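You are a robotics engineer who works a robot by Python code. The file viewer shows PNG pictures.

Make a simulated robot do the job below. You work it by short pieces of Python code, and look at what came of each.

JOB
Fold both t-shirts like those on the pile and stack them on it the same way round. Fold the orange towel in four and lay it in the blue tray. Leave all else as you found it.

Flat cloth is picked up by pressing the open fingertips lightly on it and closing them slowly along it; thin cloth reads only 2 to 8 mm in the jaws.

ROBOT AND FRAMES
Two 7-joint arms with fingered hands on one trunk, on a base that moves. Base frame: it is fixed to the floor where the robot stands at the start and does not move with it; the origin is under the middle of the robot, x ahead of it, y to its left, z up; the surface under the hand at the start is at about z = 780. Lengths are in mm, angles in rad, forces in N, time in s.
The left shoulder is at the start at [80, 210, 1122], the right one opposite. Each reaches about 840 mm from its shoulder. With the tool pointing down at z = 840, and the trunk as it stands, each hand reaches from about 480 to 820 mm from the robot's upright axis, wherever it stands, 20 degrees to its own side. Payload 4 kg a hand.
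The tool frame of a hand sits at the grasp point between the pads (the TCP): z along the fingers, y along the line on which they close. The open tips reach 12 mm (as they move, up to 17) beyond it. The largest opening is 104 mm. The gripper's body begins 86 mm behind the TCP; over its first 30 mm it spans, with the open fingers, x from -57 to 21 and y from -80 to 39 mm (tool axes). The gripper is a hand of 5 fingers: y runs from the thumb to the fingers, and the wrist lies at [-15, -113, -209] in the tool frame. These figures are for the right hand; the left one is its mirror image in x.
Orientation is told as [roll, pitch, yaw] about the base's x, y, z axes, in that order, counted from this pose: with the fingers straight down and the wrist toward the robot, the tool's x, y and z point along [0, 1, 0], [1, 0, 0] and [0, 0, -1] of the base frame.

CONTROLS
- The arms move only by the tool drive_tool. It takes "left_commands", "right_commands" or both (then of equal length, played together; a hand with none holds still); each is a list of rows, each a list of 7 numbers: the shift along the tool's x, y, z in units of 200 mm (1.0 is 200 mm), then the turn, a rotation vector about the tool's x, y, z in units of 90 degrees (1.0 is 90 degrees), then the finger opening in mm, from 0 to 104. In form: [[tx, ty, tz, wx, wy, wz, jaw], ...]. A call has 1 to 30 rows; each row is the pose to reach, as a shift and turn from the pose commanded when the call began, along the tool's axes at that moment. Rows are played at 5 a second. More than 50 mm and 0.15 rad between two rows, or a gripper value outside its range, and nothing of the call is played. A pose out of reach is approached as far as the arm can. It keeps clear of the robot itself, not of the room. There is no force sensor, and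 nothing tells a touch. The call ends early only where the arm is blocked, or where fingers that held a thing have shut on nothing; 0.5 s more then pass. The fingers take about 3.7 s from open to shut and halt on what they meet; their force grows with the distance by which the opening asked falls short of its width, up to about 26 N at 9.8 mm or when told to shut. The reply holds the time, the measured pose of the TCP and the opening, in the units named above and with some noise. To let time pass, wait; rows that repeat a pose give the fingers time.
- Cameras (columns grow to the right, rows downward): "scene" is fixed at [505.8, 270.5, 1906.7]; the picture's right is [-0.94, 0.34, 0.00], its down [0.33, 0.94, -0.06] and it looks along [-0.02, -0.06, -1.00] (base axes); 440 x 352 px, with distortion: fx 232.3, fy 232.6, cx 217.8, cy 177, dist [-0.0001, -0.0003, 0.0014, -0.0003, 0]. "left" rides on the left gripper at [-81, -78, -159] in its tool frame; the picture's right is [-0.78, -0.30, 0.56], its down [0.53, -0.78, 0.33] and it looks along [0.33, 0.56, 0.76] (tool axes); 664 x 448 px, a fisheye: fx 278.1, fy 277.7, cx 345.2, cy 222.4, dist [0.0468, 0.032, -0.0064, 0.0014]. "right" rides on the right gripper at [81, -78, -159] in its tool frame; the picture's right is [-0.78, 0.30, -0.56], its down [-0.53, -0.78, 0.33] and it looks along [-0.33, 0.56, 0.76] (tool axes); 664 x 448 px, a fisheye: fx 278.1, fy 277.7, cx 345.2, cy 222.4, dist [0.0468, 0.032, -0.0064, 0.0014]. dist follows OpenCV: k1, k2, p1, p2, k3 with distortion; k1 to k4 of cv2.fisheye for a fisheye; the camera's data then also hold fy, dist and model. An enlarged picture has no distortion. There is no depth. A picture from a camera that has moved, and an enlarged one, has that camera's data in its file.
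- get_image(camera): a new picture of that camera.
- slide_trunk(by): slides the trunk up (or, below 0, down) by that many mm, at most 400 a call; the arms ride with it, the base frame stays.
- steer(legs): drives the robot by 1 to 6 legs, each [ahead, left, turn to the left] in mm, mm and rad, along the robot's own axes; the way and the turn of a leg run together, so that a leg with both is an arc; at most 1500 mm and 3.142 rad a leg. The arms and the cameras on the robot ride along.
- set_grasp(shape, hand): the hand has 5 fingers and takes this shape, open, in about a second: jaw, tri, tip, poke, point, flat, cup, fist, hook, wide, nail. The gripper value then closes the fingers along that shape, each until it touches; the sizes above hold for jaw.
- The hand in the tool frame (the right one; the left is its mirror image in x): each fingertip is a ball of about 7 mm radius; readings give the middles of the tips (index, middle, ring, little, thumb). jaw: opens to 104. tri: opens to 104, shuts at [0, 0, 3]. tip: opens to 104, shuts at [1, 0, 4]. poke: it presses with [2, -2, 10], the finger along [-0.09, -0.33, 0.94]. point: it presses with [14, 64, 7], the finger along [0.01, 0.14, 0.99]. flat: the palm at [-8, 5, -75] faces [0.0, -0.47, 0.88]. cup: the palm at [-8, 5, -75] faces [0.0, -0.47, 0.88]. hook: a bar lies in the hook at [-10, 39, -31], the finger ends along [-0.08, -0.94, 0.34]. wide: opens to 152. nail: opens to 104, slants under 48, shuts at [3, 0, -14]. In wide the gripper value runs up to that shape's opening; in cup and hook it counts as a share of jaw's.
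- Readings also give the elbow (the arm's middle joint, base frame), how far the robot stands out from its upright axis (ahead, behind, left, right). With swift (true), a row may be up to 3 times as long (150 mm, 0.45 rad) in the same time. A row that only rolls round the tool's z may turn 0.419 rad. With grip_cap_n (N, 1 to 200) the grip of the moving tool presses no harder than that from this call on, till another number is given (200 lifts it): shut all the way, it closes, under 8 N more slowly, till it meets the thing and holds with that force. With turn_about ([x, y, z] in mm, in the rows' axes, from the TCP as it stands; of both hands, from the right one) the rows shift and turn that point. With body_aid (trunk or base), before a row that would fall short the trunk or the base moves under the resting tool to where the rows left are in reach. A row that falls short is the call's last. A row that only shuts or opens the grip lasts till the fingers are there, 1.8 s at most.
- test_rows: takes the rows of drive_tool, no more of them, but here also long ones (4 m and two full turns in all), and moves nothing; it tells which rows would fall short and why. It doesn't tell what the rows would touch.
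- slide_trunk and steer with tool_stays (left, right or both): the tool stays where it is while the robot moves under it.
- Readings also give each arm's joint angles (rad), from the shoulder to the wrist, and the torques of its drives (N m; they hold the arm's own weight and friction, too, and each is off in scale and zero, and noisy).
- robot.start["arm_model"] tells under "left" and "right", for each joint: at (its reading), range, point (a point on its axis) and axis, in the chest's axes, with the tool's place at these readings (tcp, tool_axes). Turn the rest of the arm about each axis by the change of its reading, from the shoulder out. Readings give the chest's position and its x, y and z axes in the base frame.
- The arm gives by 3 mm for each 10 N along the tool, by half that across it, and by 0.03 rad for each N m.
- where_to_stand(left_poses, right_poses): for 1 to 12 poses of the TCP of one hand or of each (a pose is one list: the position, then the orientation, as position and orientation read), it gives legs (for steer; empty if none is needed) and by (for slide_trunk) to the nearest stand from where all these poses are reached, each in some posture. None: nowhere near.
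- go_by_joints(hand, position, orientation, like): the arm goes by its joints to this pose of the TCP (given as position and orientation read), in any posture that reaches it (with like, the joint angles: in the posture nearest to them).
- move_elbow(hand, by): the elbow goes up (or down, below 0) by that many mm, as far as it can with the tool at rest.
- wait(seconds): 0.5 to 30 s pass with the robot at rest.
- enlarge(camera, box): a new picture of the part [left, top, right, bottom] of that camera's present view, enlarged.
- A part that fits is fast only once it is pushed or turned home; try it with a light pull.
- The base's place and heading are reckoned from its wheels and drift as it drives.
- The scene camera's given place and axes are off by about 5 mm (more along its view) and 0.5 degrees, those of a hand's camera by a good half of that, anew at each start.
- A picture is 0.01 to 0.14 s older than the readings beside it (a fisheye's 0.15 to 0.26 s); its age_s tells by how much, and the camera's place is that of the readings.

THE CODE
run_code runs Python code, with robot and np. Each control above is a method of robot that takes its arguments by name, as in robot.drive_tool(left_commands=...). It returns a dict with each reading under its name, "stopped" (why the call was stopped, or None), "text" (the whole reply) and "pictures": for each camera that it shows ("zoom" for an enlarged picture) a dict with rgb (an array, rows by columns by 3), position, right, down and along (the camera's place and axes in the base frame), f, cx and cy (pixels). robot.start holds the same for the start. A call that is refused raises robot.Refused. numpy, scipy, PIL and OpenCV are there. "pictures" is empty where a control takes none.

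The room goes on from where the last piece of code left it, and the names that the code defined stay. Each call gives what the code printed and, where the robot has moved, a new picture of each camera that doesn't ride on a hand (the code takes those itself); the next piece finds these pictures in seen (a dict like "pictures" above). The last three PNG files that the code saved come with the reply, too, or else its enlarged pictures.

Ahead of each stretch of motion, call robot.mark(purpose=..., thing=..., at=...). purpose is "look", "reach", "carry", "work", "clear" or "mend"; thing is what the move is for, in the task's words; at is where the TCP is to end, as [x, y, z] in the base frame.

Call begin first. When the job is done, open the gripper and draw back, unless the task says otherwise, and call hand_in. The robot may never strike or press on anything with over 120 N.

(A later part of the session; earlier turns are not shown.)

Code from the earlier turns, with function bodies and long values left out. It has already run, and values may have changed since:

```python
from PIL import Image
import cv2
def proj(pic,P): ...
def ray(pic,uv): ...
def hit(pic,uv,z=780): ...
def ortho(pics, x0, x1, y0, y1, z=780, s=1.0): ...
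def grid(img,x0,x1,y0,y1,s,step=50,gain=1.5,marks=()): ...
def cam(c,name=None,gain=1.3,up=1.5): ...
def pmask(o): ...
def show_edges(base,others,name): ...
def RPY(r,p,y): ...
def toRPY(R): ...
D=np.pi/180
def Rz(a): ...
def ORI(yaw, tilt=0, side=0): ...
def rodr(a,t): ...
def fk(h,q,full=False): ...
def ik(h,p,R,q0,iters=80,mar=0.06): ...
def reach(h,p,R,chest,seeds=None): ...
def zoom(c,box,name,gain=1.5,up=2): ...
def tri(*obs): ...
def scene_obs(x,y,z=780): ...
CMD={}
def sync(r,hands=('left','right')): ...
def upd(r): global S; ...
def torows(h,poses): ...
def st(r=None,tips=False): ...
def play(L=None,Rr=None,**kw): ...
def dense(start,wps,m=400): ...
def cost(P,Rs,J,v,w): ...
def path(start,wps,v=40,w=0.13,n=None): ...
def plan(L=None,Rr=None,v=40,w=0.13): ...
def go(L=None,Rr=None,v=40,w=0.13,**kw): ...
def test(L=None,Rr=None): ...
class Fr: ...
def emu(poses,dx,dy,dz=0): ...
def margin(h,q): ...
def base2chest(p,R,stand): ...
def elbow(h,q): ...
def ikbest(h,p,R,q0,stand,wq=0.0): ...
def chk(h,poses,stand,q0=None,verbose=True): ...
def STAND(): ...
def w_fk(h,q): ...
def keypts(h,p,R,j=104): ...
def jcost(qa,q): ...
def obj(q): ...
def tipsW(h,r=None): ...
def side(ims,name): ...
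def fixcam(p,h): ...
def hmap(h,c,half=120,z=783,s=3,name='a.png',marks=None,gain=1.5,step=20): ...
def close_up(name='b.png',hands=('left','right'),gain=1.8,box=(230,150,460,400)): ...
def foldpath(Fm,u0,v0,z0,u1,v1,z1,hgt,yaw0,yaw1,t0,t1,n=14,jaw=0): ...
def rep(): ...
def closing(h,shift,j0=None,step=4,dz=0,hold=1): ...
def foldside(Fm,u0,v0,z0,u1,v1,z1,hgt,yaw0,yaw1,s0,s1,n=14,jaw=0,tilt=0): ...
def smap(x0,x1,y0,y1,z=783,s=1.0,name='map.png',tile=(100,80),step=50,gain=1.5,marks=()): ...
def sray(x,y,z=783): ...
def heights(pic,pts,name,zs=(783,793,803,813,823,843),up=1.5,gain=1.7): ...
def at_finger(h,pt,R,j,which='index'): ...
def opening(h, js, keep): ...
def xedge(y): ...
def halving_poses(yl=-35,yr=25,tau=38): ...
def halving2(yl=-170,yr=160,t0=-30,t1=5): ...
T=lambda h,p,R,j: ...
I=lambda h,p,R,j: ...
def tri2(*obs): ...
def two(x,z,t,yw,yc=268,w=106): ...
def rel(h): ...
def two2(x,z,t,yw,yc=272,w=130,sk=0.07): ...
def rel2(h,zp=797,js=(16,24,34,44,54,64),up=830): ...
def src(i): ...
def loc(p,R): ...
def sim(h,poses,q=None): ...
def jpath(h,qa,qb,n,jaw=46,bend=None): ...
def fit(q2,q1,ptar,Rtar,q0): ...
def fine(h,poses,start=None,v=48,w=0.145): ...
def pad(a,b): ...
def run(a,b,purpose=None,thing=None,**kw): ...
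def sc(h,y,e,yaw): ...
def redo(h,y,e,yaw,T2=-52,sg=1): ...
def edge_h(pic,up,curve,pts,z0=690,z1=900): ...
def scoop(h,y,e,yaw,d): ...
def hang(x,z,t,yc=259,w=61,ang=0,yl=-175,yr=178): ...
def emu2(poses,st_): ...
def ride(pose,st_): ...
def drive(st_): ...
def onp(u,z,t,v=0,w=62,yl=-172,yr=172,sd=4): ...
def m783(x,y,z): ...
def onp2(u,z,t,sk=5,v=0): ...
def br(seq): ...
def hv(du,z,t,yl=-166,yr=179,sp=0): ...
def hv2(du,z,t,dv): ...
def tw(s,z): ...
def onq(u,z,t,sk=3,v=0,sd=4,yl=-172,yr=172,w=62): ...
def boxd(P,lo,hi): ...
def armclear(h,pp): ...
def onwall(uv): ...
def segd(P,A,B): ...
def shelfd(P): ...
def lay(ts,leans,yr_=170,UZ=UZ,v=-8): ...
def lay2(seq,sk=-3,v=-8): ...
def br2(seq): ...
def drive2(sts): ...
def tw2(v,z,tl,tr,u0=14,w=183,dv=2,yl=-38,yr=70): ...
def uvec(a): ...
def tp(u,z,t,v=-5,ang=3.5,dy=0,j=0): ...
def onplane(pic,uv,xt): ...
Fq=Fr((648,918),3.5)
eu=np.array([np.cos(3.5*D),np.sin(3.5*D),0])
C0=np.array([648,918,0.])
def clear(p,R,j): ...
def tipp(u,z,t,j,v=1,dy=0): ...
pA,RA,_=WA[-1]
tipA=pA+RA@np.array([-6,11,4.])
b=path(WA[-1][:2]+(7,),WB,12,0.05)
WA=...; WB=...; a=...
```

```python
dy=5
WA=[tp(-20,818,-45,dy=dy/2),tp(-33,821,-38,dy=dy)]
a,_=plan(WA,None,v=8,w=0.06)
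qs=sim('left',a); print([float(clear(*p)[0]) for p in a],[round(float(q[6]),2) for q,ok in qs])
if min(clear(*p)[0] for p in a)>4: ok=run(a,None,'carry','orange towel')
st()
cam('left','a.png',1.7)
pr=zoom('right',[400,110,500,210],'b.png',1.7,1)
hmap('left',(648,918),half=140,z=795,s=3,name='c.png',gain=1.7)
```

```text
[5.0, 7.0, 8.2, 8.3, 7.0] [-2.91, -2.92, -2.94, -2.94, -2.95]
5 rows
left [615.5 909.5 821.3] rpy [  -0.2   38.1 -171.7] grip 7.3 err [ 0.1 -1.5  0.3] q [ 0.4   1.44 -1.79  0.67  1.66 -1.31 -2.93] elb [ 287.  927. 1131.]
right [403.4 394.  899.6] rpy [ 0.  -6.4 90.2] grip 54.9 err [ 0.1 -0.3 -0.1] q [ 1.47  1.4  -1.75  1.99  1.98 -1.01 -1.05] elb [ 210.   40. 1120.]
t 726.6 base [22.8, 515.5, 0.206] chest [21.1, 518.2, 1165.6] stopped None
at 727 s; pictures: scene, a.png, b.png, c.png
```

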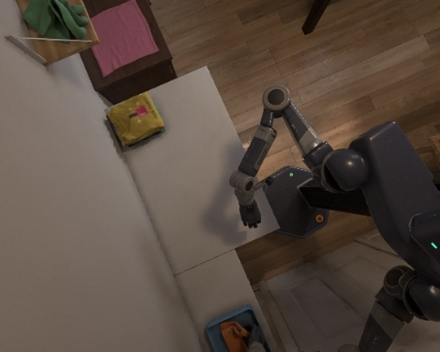

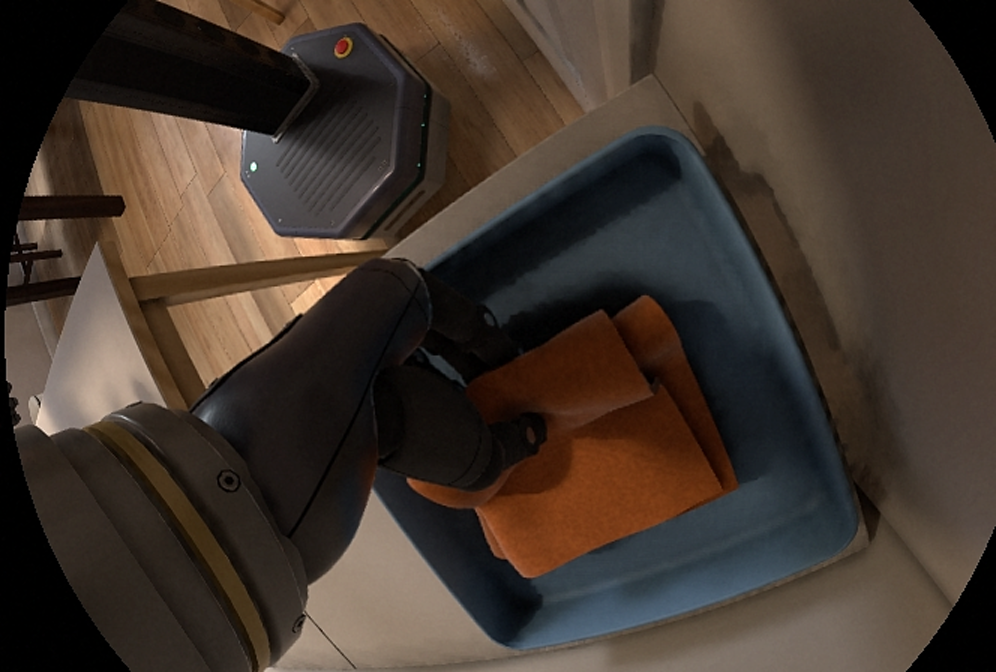

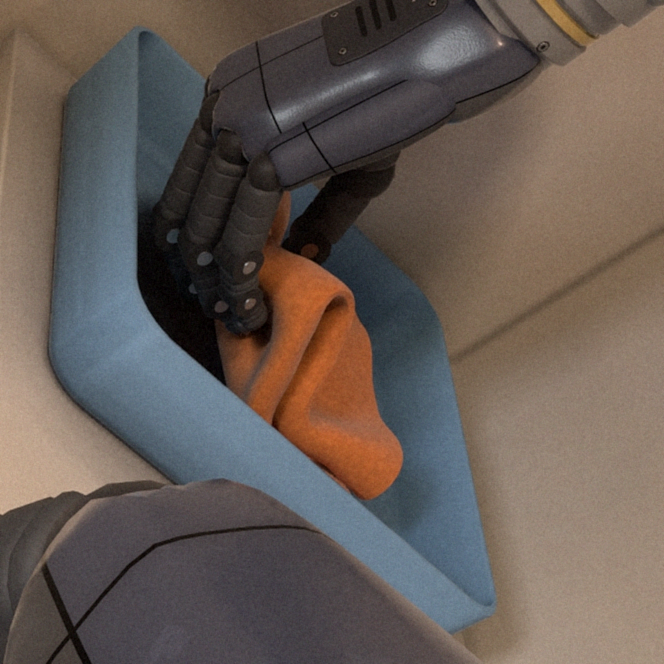

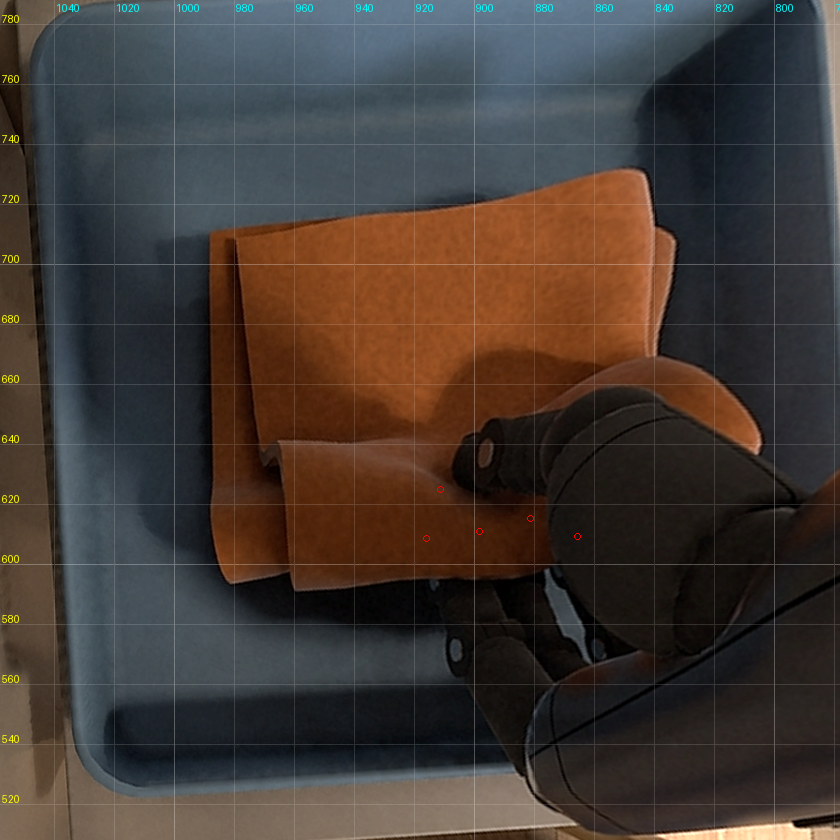

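```python
print((tipsW('left')[0]-C0)@eu,tipsW('left')[0])
dy=6
WB=[tipp(-43,809,-39,28,dy=dy),tipp(-55,812,-39,52,dy=dy)]
WC=[tipp(-70,830,-39,72,dy=dy),tipp(-80,860,-42,80,v=-12,dy=dy),tipp(-82,895,-46,80,v=-45,dy=dy)]
s0=tuple(CMD['left'][:2])+(7,)
a=path(s0,WB,8,0.05,n=9); c=path(WB[-1],WC,12,0.05)
qs=sim('left',a+c); print(test(a+c,None).split('\n')[0][:120])
print(' q7',[round(float(q[6]),2) for q,ok in qs]); print(' elb',[round(1035+0.076*w_fk('left',q)[2][3][0]-w_fk('left',q)[2][3][1]) for q,ok in qs]); print(' clr',[float(clear(*p)[0]) for p in a+c]); print([round(p[2]) for p in a+c])
```

```text
-39.57415481943771 [608.48235697 915.86694059 811.64573908]
every row is in reach
 q7 [-2.95, -2.94, -2.94, -2.93, -2.93, -2.93, -2.93, -2.92, -2.92, -2.91, -2.9, -2.88, -2.84, -2.81, -2.78, -2.75, -2.72, -2.68, -2.65, -2.62]
 elb [134, 135, 135, 134, 134, 133, 132, 130, 129, 126, 122, 117, 110, 105, 101, 98, 97, 96, 95, 96]
 clr [8.0, 8.9, 9.6, 9.8, 9.7, 9.6, 9.2, 8.6, 7.3, 5.8, 7.9, 14.4, 20.2, 26.3, 32.8, 39.8, 46.6, 53.2, 59.7, 66.1]
[12, 17, 22, 27, 32, 37, 42, 47, 52, 59, 66, 72, 75, 77, 79, 80, 80, 80, 80, 80]
at 727 s; pictures: scene
```

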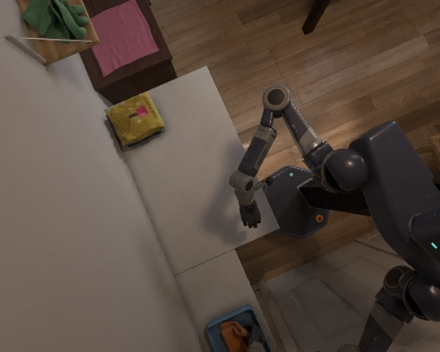

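```python
ok=run(a,None,'clear','orange towel')
st(); print(tipsW('left'))
cam('left','a.png',1.7)
pr=zoom('right',[400,110,500,210],'b.png',1.7,1)
hmap('left',(648,918),half=140,z=795,s=3,name='c.png',gain=1.7)
```

```text
9 rows
left [618.  913.2 835.6] rpy [  -0.2   39.1 -170.7] grip 50.7 err [ 0.8 -0.4 -0.6] q [ 0.42  1.47 -1.81  0.69  1.68 -1.3  -2.9 ] elb [ 285.  930. 1142.]
right [403.4 394.1 899.6] rpy [ 0.  -6.4 90.2] grip 54.9 err [ 0.1 -0.2 -0.1] q [ 1.47  1.4  -1.76  1.98  1.98 -1.   -1.05] elb [ 210.   41. 1121.]
t 728.9 base [22.8, 515.5, 0.206] chest [21.0, 518.4, 1168.1] stopped None
[[594.04113737 915.36270332 811.29988444]
 [596.92643208 898.81033163 811.88645579]
 [596.98828635 881.58452825 813.34174681]
 [590.51739682 866.19695411 822.05266817]
 [646.49897071 917.68265683 854.64401366]]
at 729 s; pictures: scene, a.png, b.png, c.png
```

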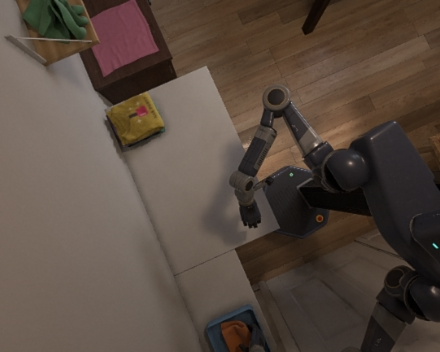

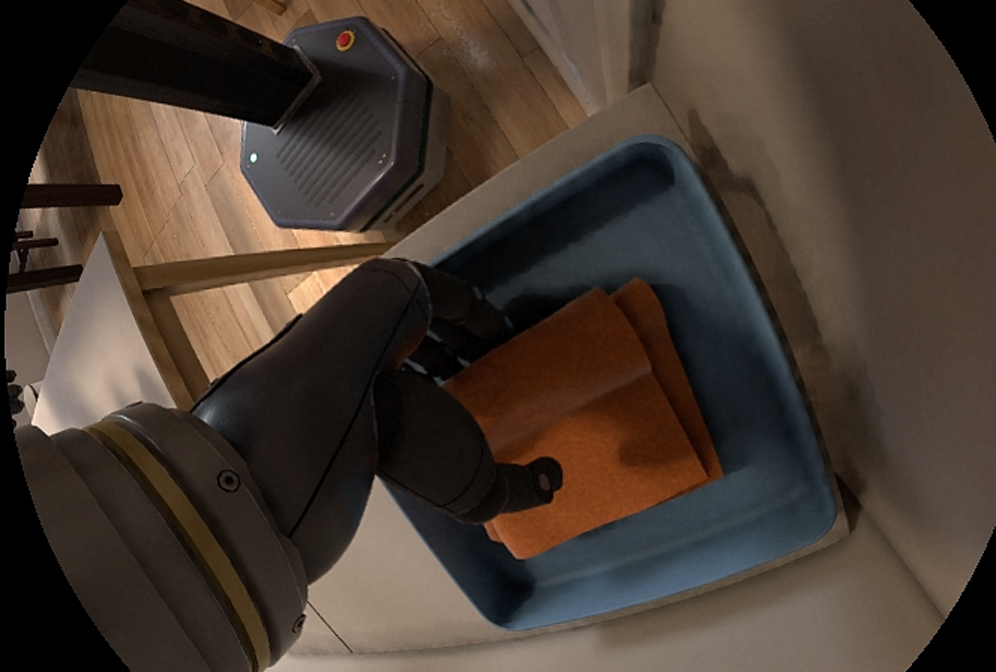

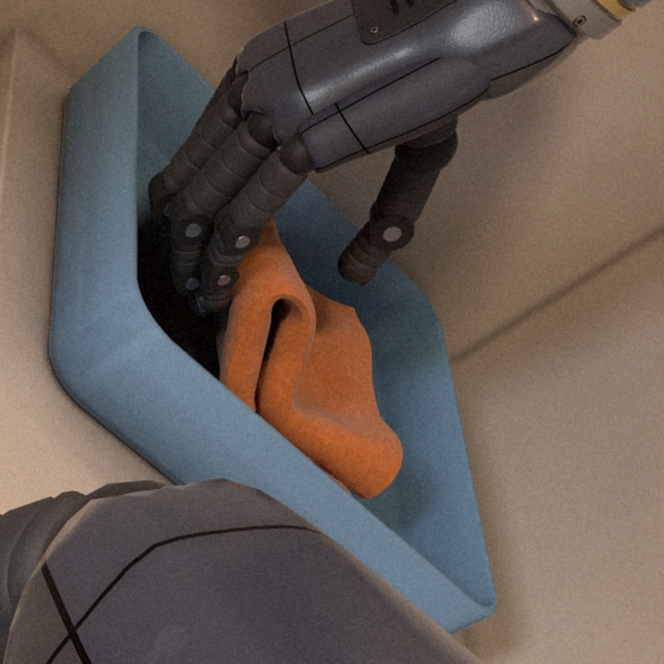

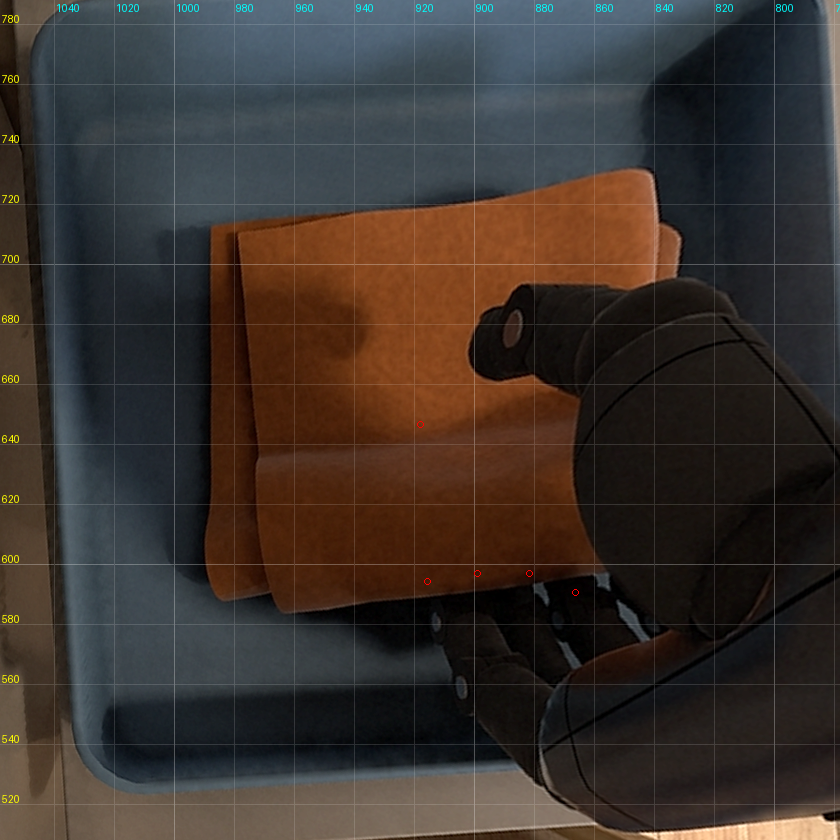

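```python
WC=[tipp(-70,827,-38,72,dy=dy),tipp(-82,856,-40,80,v=-4,dy=dy),tipp(-84,890,-44,80,v=-35,dy=dy)]
c,_=plan(WC,None,v=14,w=0.05)
qs=sim('left',c); print(' elb',[round(1035+0.076*w_fk('left',q)[2][3][0]-w_fk('left',q)[2][3][1]) for q,ok in qs]); print(' clr',[float(clear(*p)[0]) for p in c])
if min(clear(*p)[0] for p in c)>4: ok=run(c,None,'clear','orange towel')
st(); print(tipsW('left'))
cam('left','a.png',1.7)
pr=zoom('right',[400,110,500,210],'b.png',1.7,1)
hmap('left',(648,918),half=140,z=795,s=3,name='c.png',gain=1.7)
```

```text
elb [129, 126, 119, 111, 105, 101, 98, 97, 98]
 clr [5.8, 7.5, 14.4, 21.3, 29.0, 37.8, 45.7, 53.3, 60.9]
9 rows
left [598.3 876.8 925.6] rpy [-1.000e-01  4.390e+01 -1.705e+02] grip 78.5 err [ 0.1 -0.4 -0.3] q [ 0.55  1.65 -1.75  1.07  1.67 -1.34 -2.66] elb [ 258.  959. 1195.]
right [403.3 394.  899.6] rpy [ 0.  -6.4 90.2] grip 54.9 err [ 0.  -0.3 -0.1] q [ 1.47  1.4  -1.76  1.98  1.98 -1.   -1.05] elb [ 210.   40. 1121.]
t 731.0 base [22.8, 515.5, 0.206] chest [20.7, 518.2, 1167.3] stopped None
[[567.59029059 877.55583407 891.32650495]
 [568.88155857 860.73927991 889.42226411]
 [570.42678054 844.16246579 891.5439433 ]
 [560.98763806 828.25659599 902.50550774]
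 [634.50159902 882.2476805  956.78552558]]
at 731 s; pictures: scene, a.png, b.png, c.png
```

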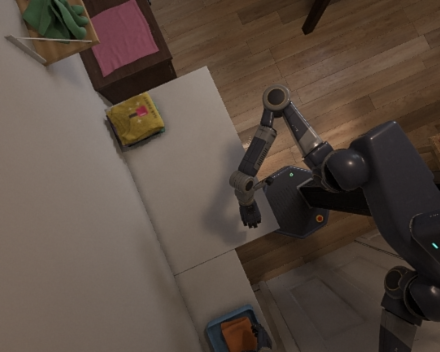

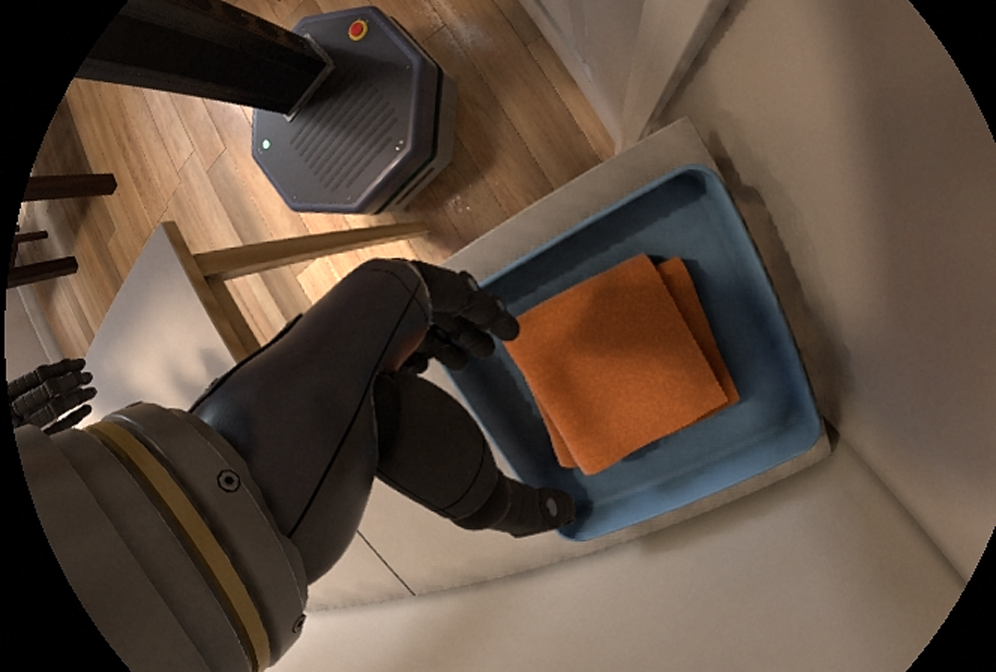

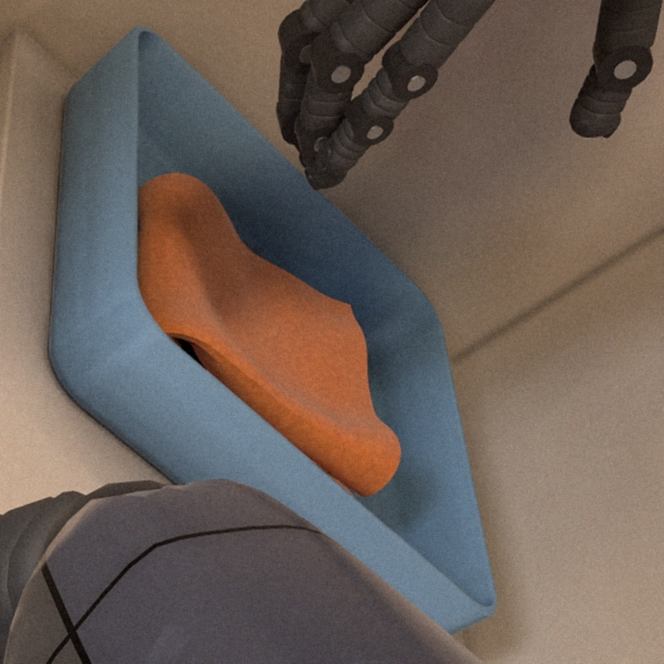

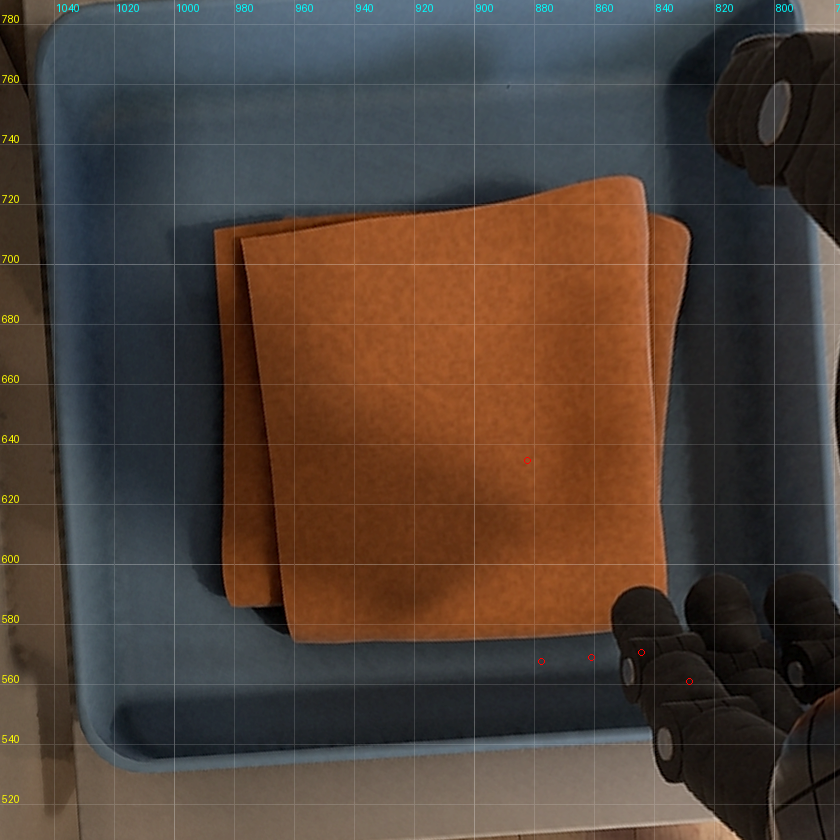

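```python
for tgt,yaw,t in[((560,700,990),-170,-46),((570,680,985),-165,-46),((590,660,980),-170,-50),((540,640,980),-170,-50)]:
    Wl=[(np.array([592,790,965.]),ORI(-170,-45),95),(np.array(tgt,float),ORI(yaw,t),104)]
    c,_=plan(Wl,None,v=35,w=0.1); qs=sim('left',c)
    print(tgt,test(c,None).split('\n')[0][:50],[round(1035+0.076*w_fk('left',q)[2][3][0]-w_fk('left',q)[2][3][1]) for q,ok in qs])
print(tipsW('right'))
```

```text
(560, 700, 990) every row is in reach [106, 115, 126, 137, 147, 157]
(570, 680, 985) every row is in reach [105, 113, 123, 136, 150, 165, 182]
(590, 660, 980) every row is in reach [104, 113, 126, 139, 155, 174, 195]
(540, 640, 980) every row is in reach [105, 114, 125, 136, 147, 159, 172, 187]
[[396.48745886 429.11793159 899.42632146]
 [414.88478175 429.98303918 899.41636079]
 [431.38673023 429.40126867 903.26957236]
 [446.28437237 430.16112053 915.72721595]
 [403.61240011 358.91567819 892.13188314]]
at 731 s; pictures: scene
```

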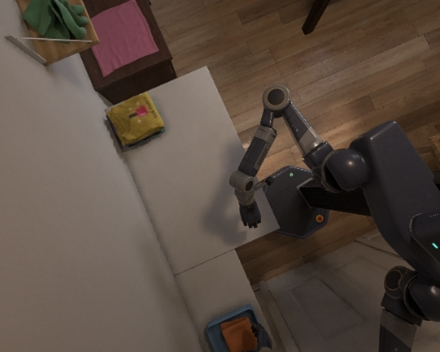

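```python
Wl=[(np.array([590,790,965.]),ORI(-170,-45),92),(np.array([545,660,990.]),ORI(-170,-48),104)]
c,_=plan(Wl,None,v=35,w=0.1)
ok=run(c,None,'clear','orange towel')
st()
zoom('scene',[85,75,185,165],'a.png',1.7,1)
cam('left','b.png',1.6)
s0=robot.start['pictures']['scene']['rgb']; s1=robot.get_image(camera='scene')['pictures']['scene']['rgb']
f=lambda im: Image.fromarray(cv2.resize((im.astype(float)*1.6).clip(0,255).astype(np.uint8),None,fx=2,fy=2,interpolation=cv2.INTER_CUBIC))
side([f(s0),f(s1)],'c.png')
```

```text
7 rows
left [544.6 658.6 989.8] rpy [   0.2   48.1 -169.6] grip 97.5 err [-0.4 -1.4 -0.2] q [ 0.24  1.83 -1.71  1.42  1.67 -1.39 -2.  ] elb [ 305.  883. 1248.]
right [403.5 393.5 899.4] rpy [ 0.  -6.4 90.2] grip 54.9 err [ 0.2 -0.8 -0.3] q [ 1.47  1.4  -1.76  1.98  1.98 -1.   -1.05] elb [ 210.   41. 1122.]
t 732.9 base [22.7, 515.5, 0.206] chest [20.7, 517.4, 1168.2] stopped None
at 734 s; pictures: scene, a.png, b.png, c.png
```

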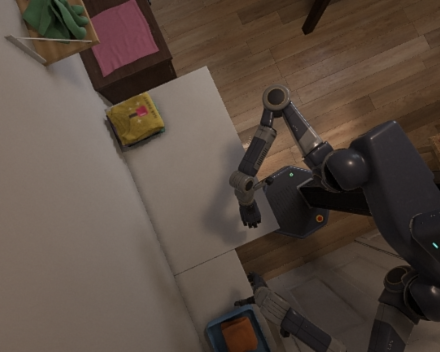

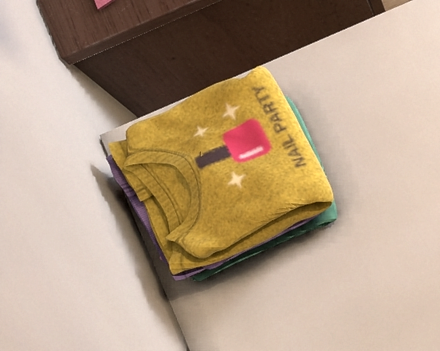

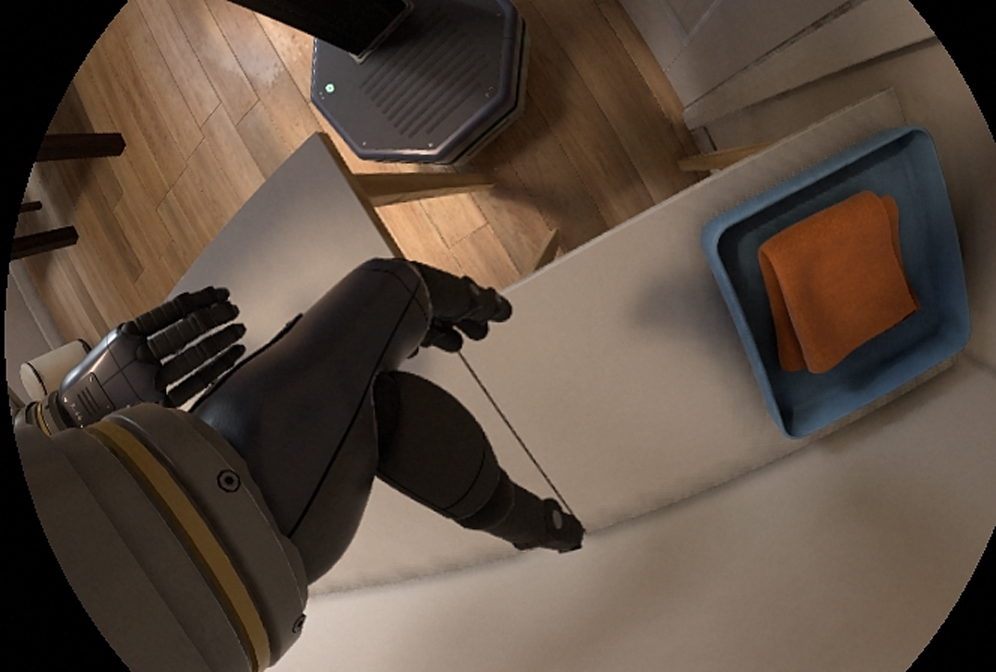

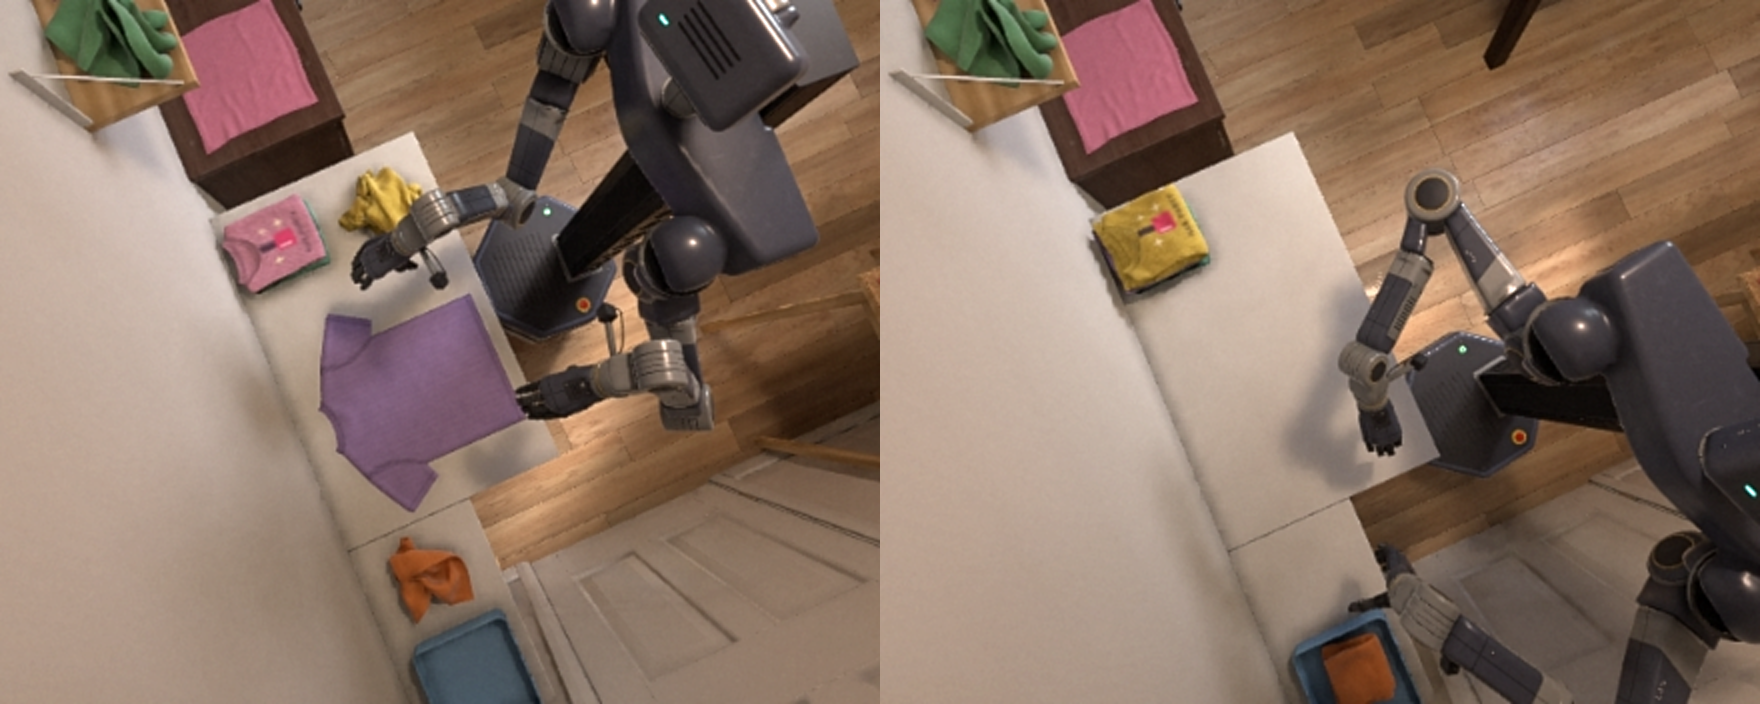

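Request:
hand_in()

```text
Handed in.
```

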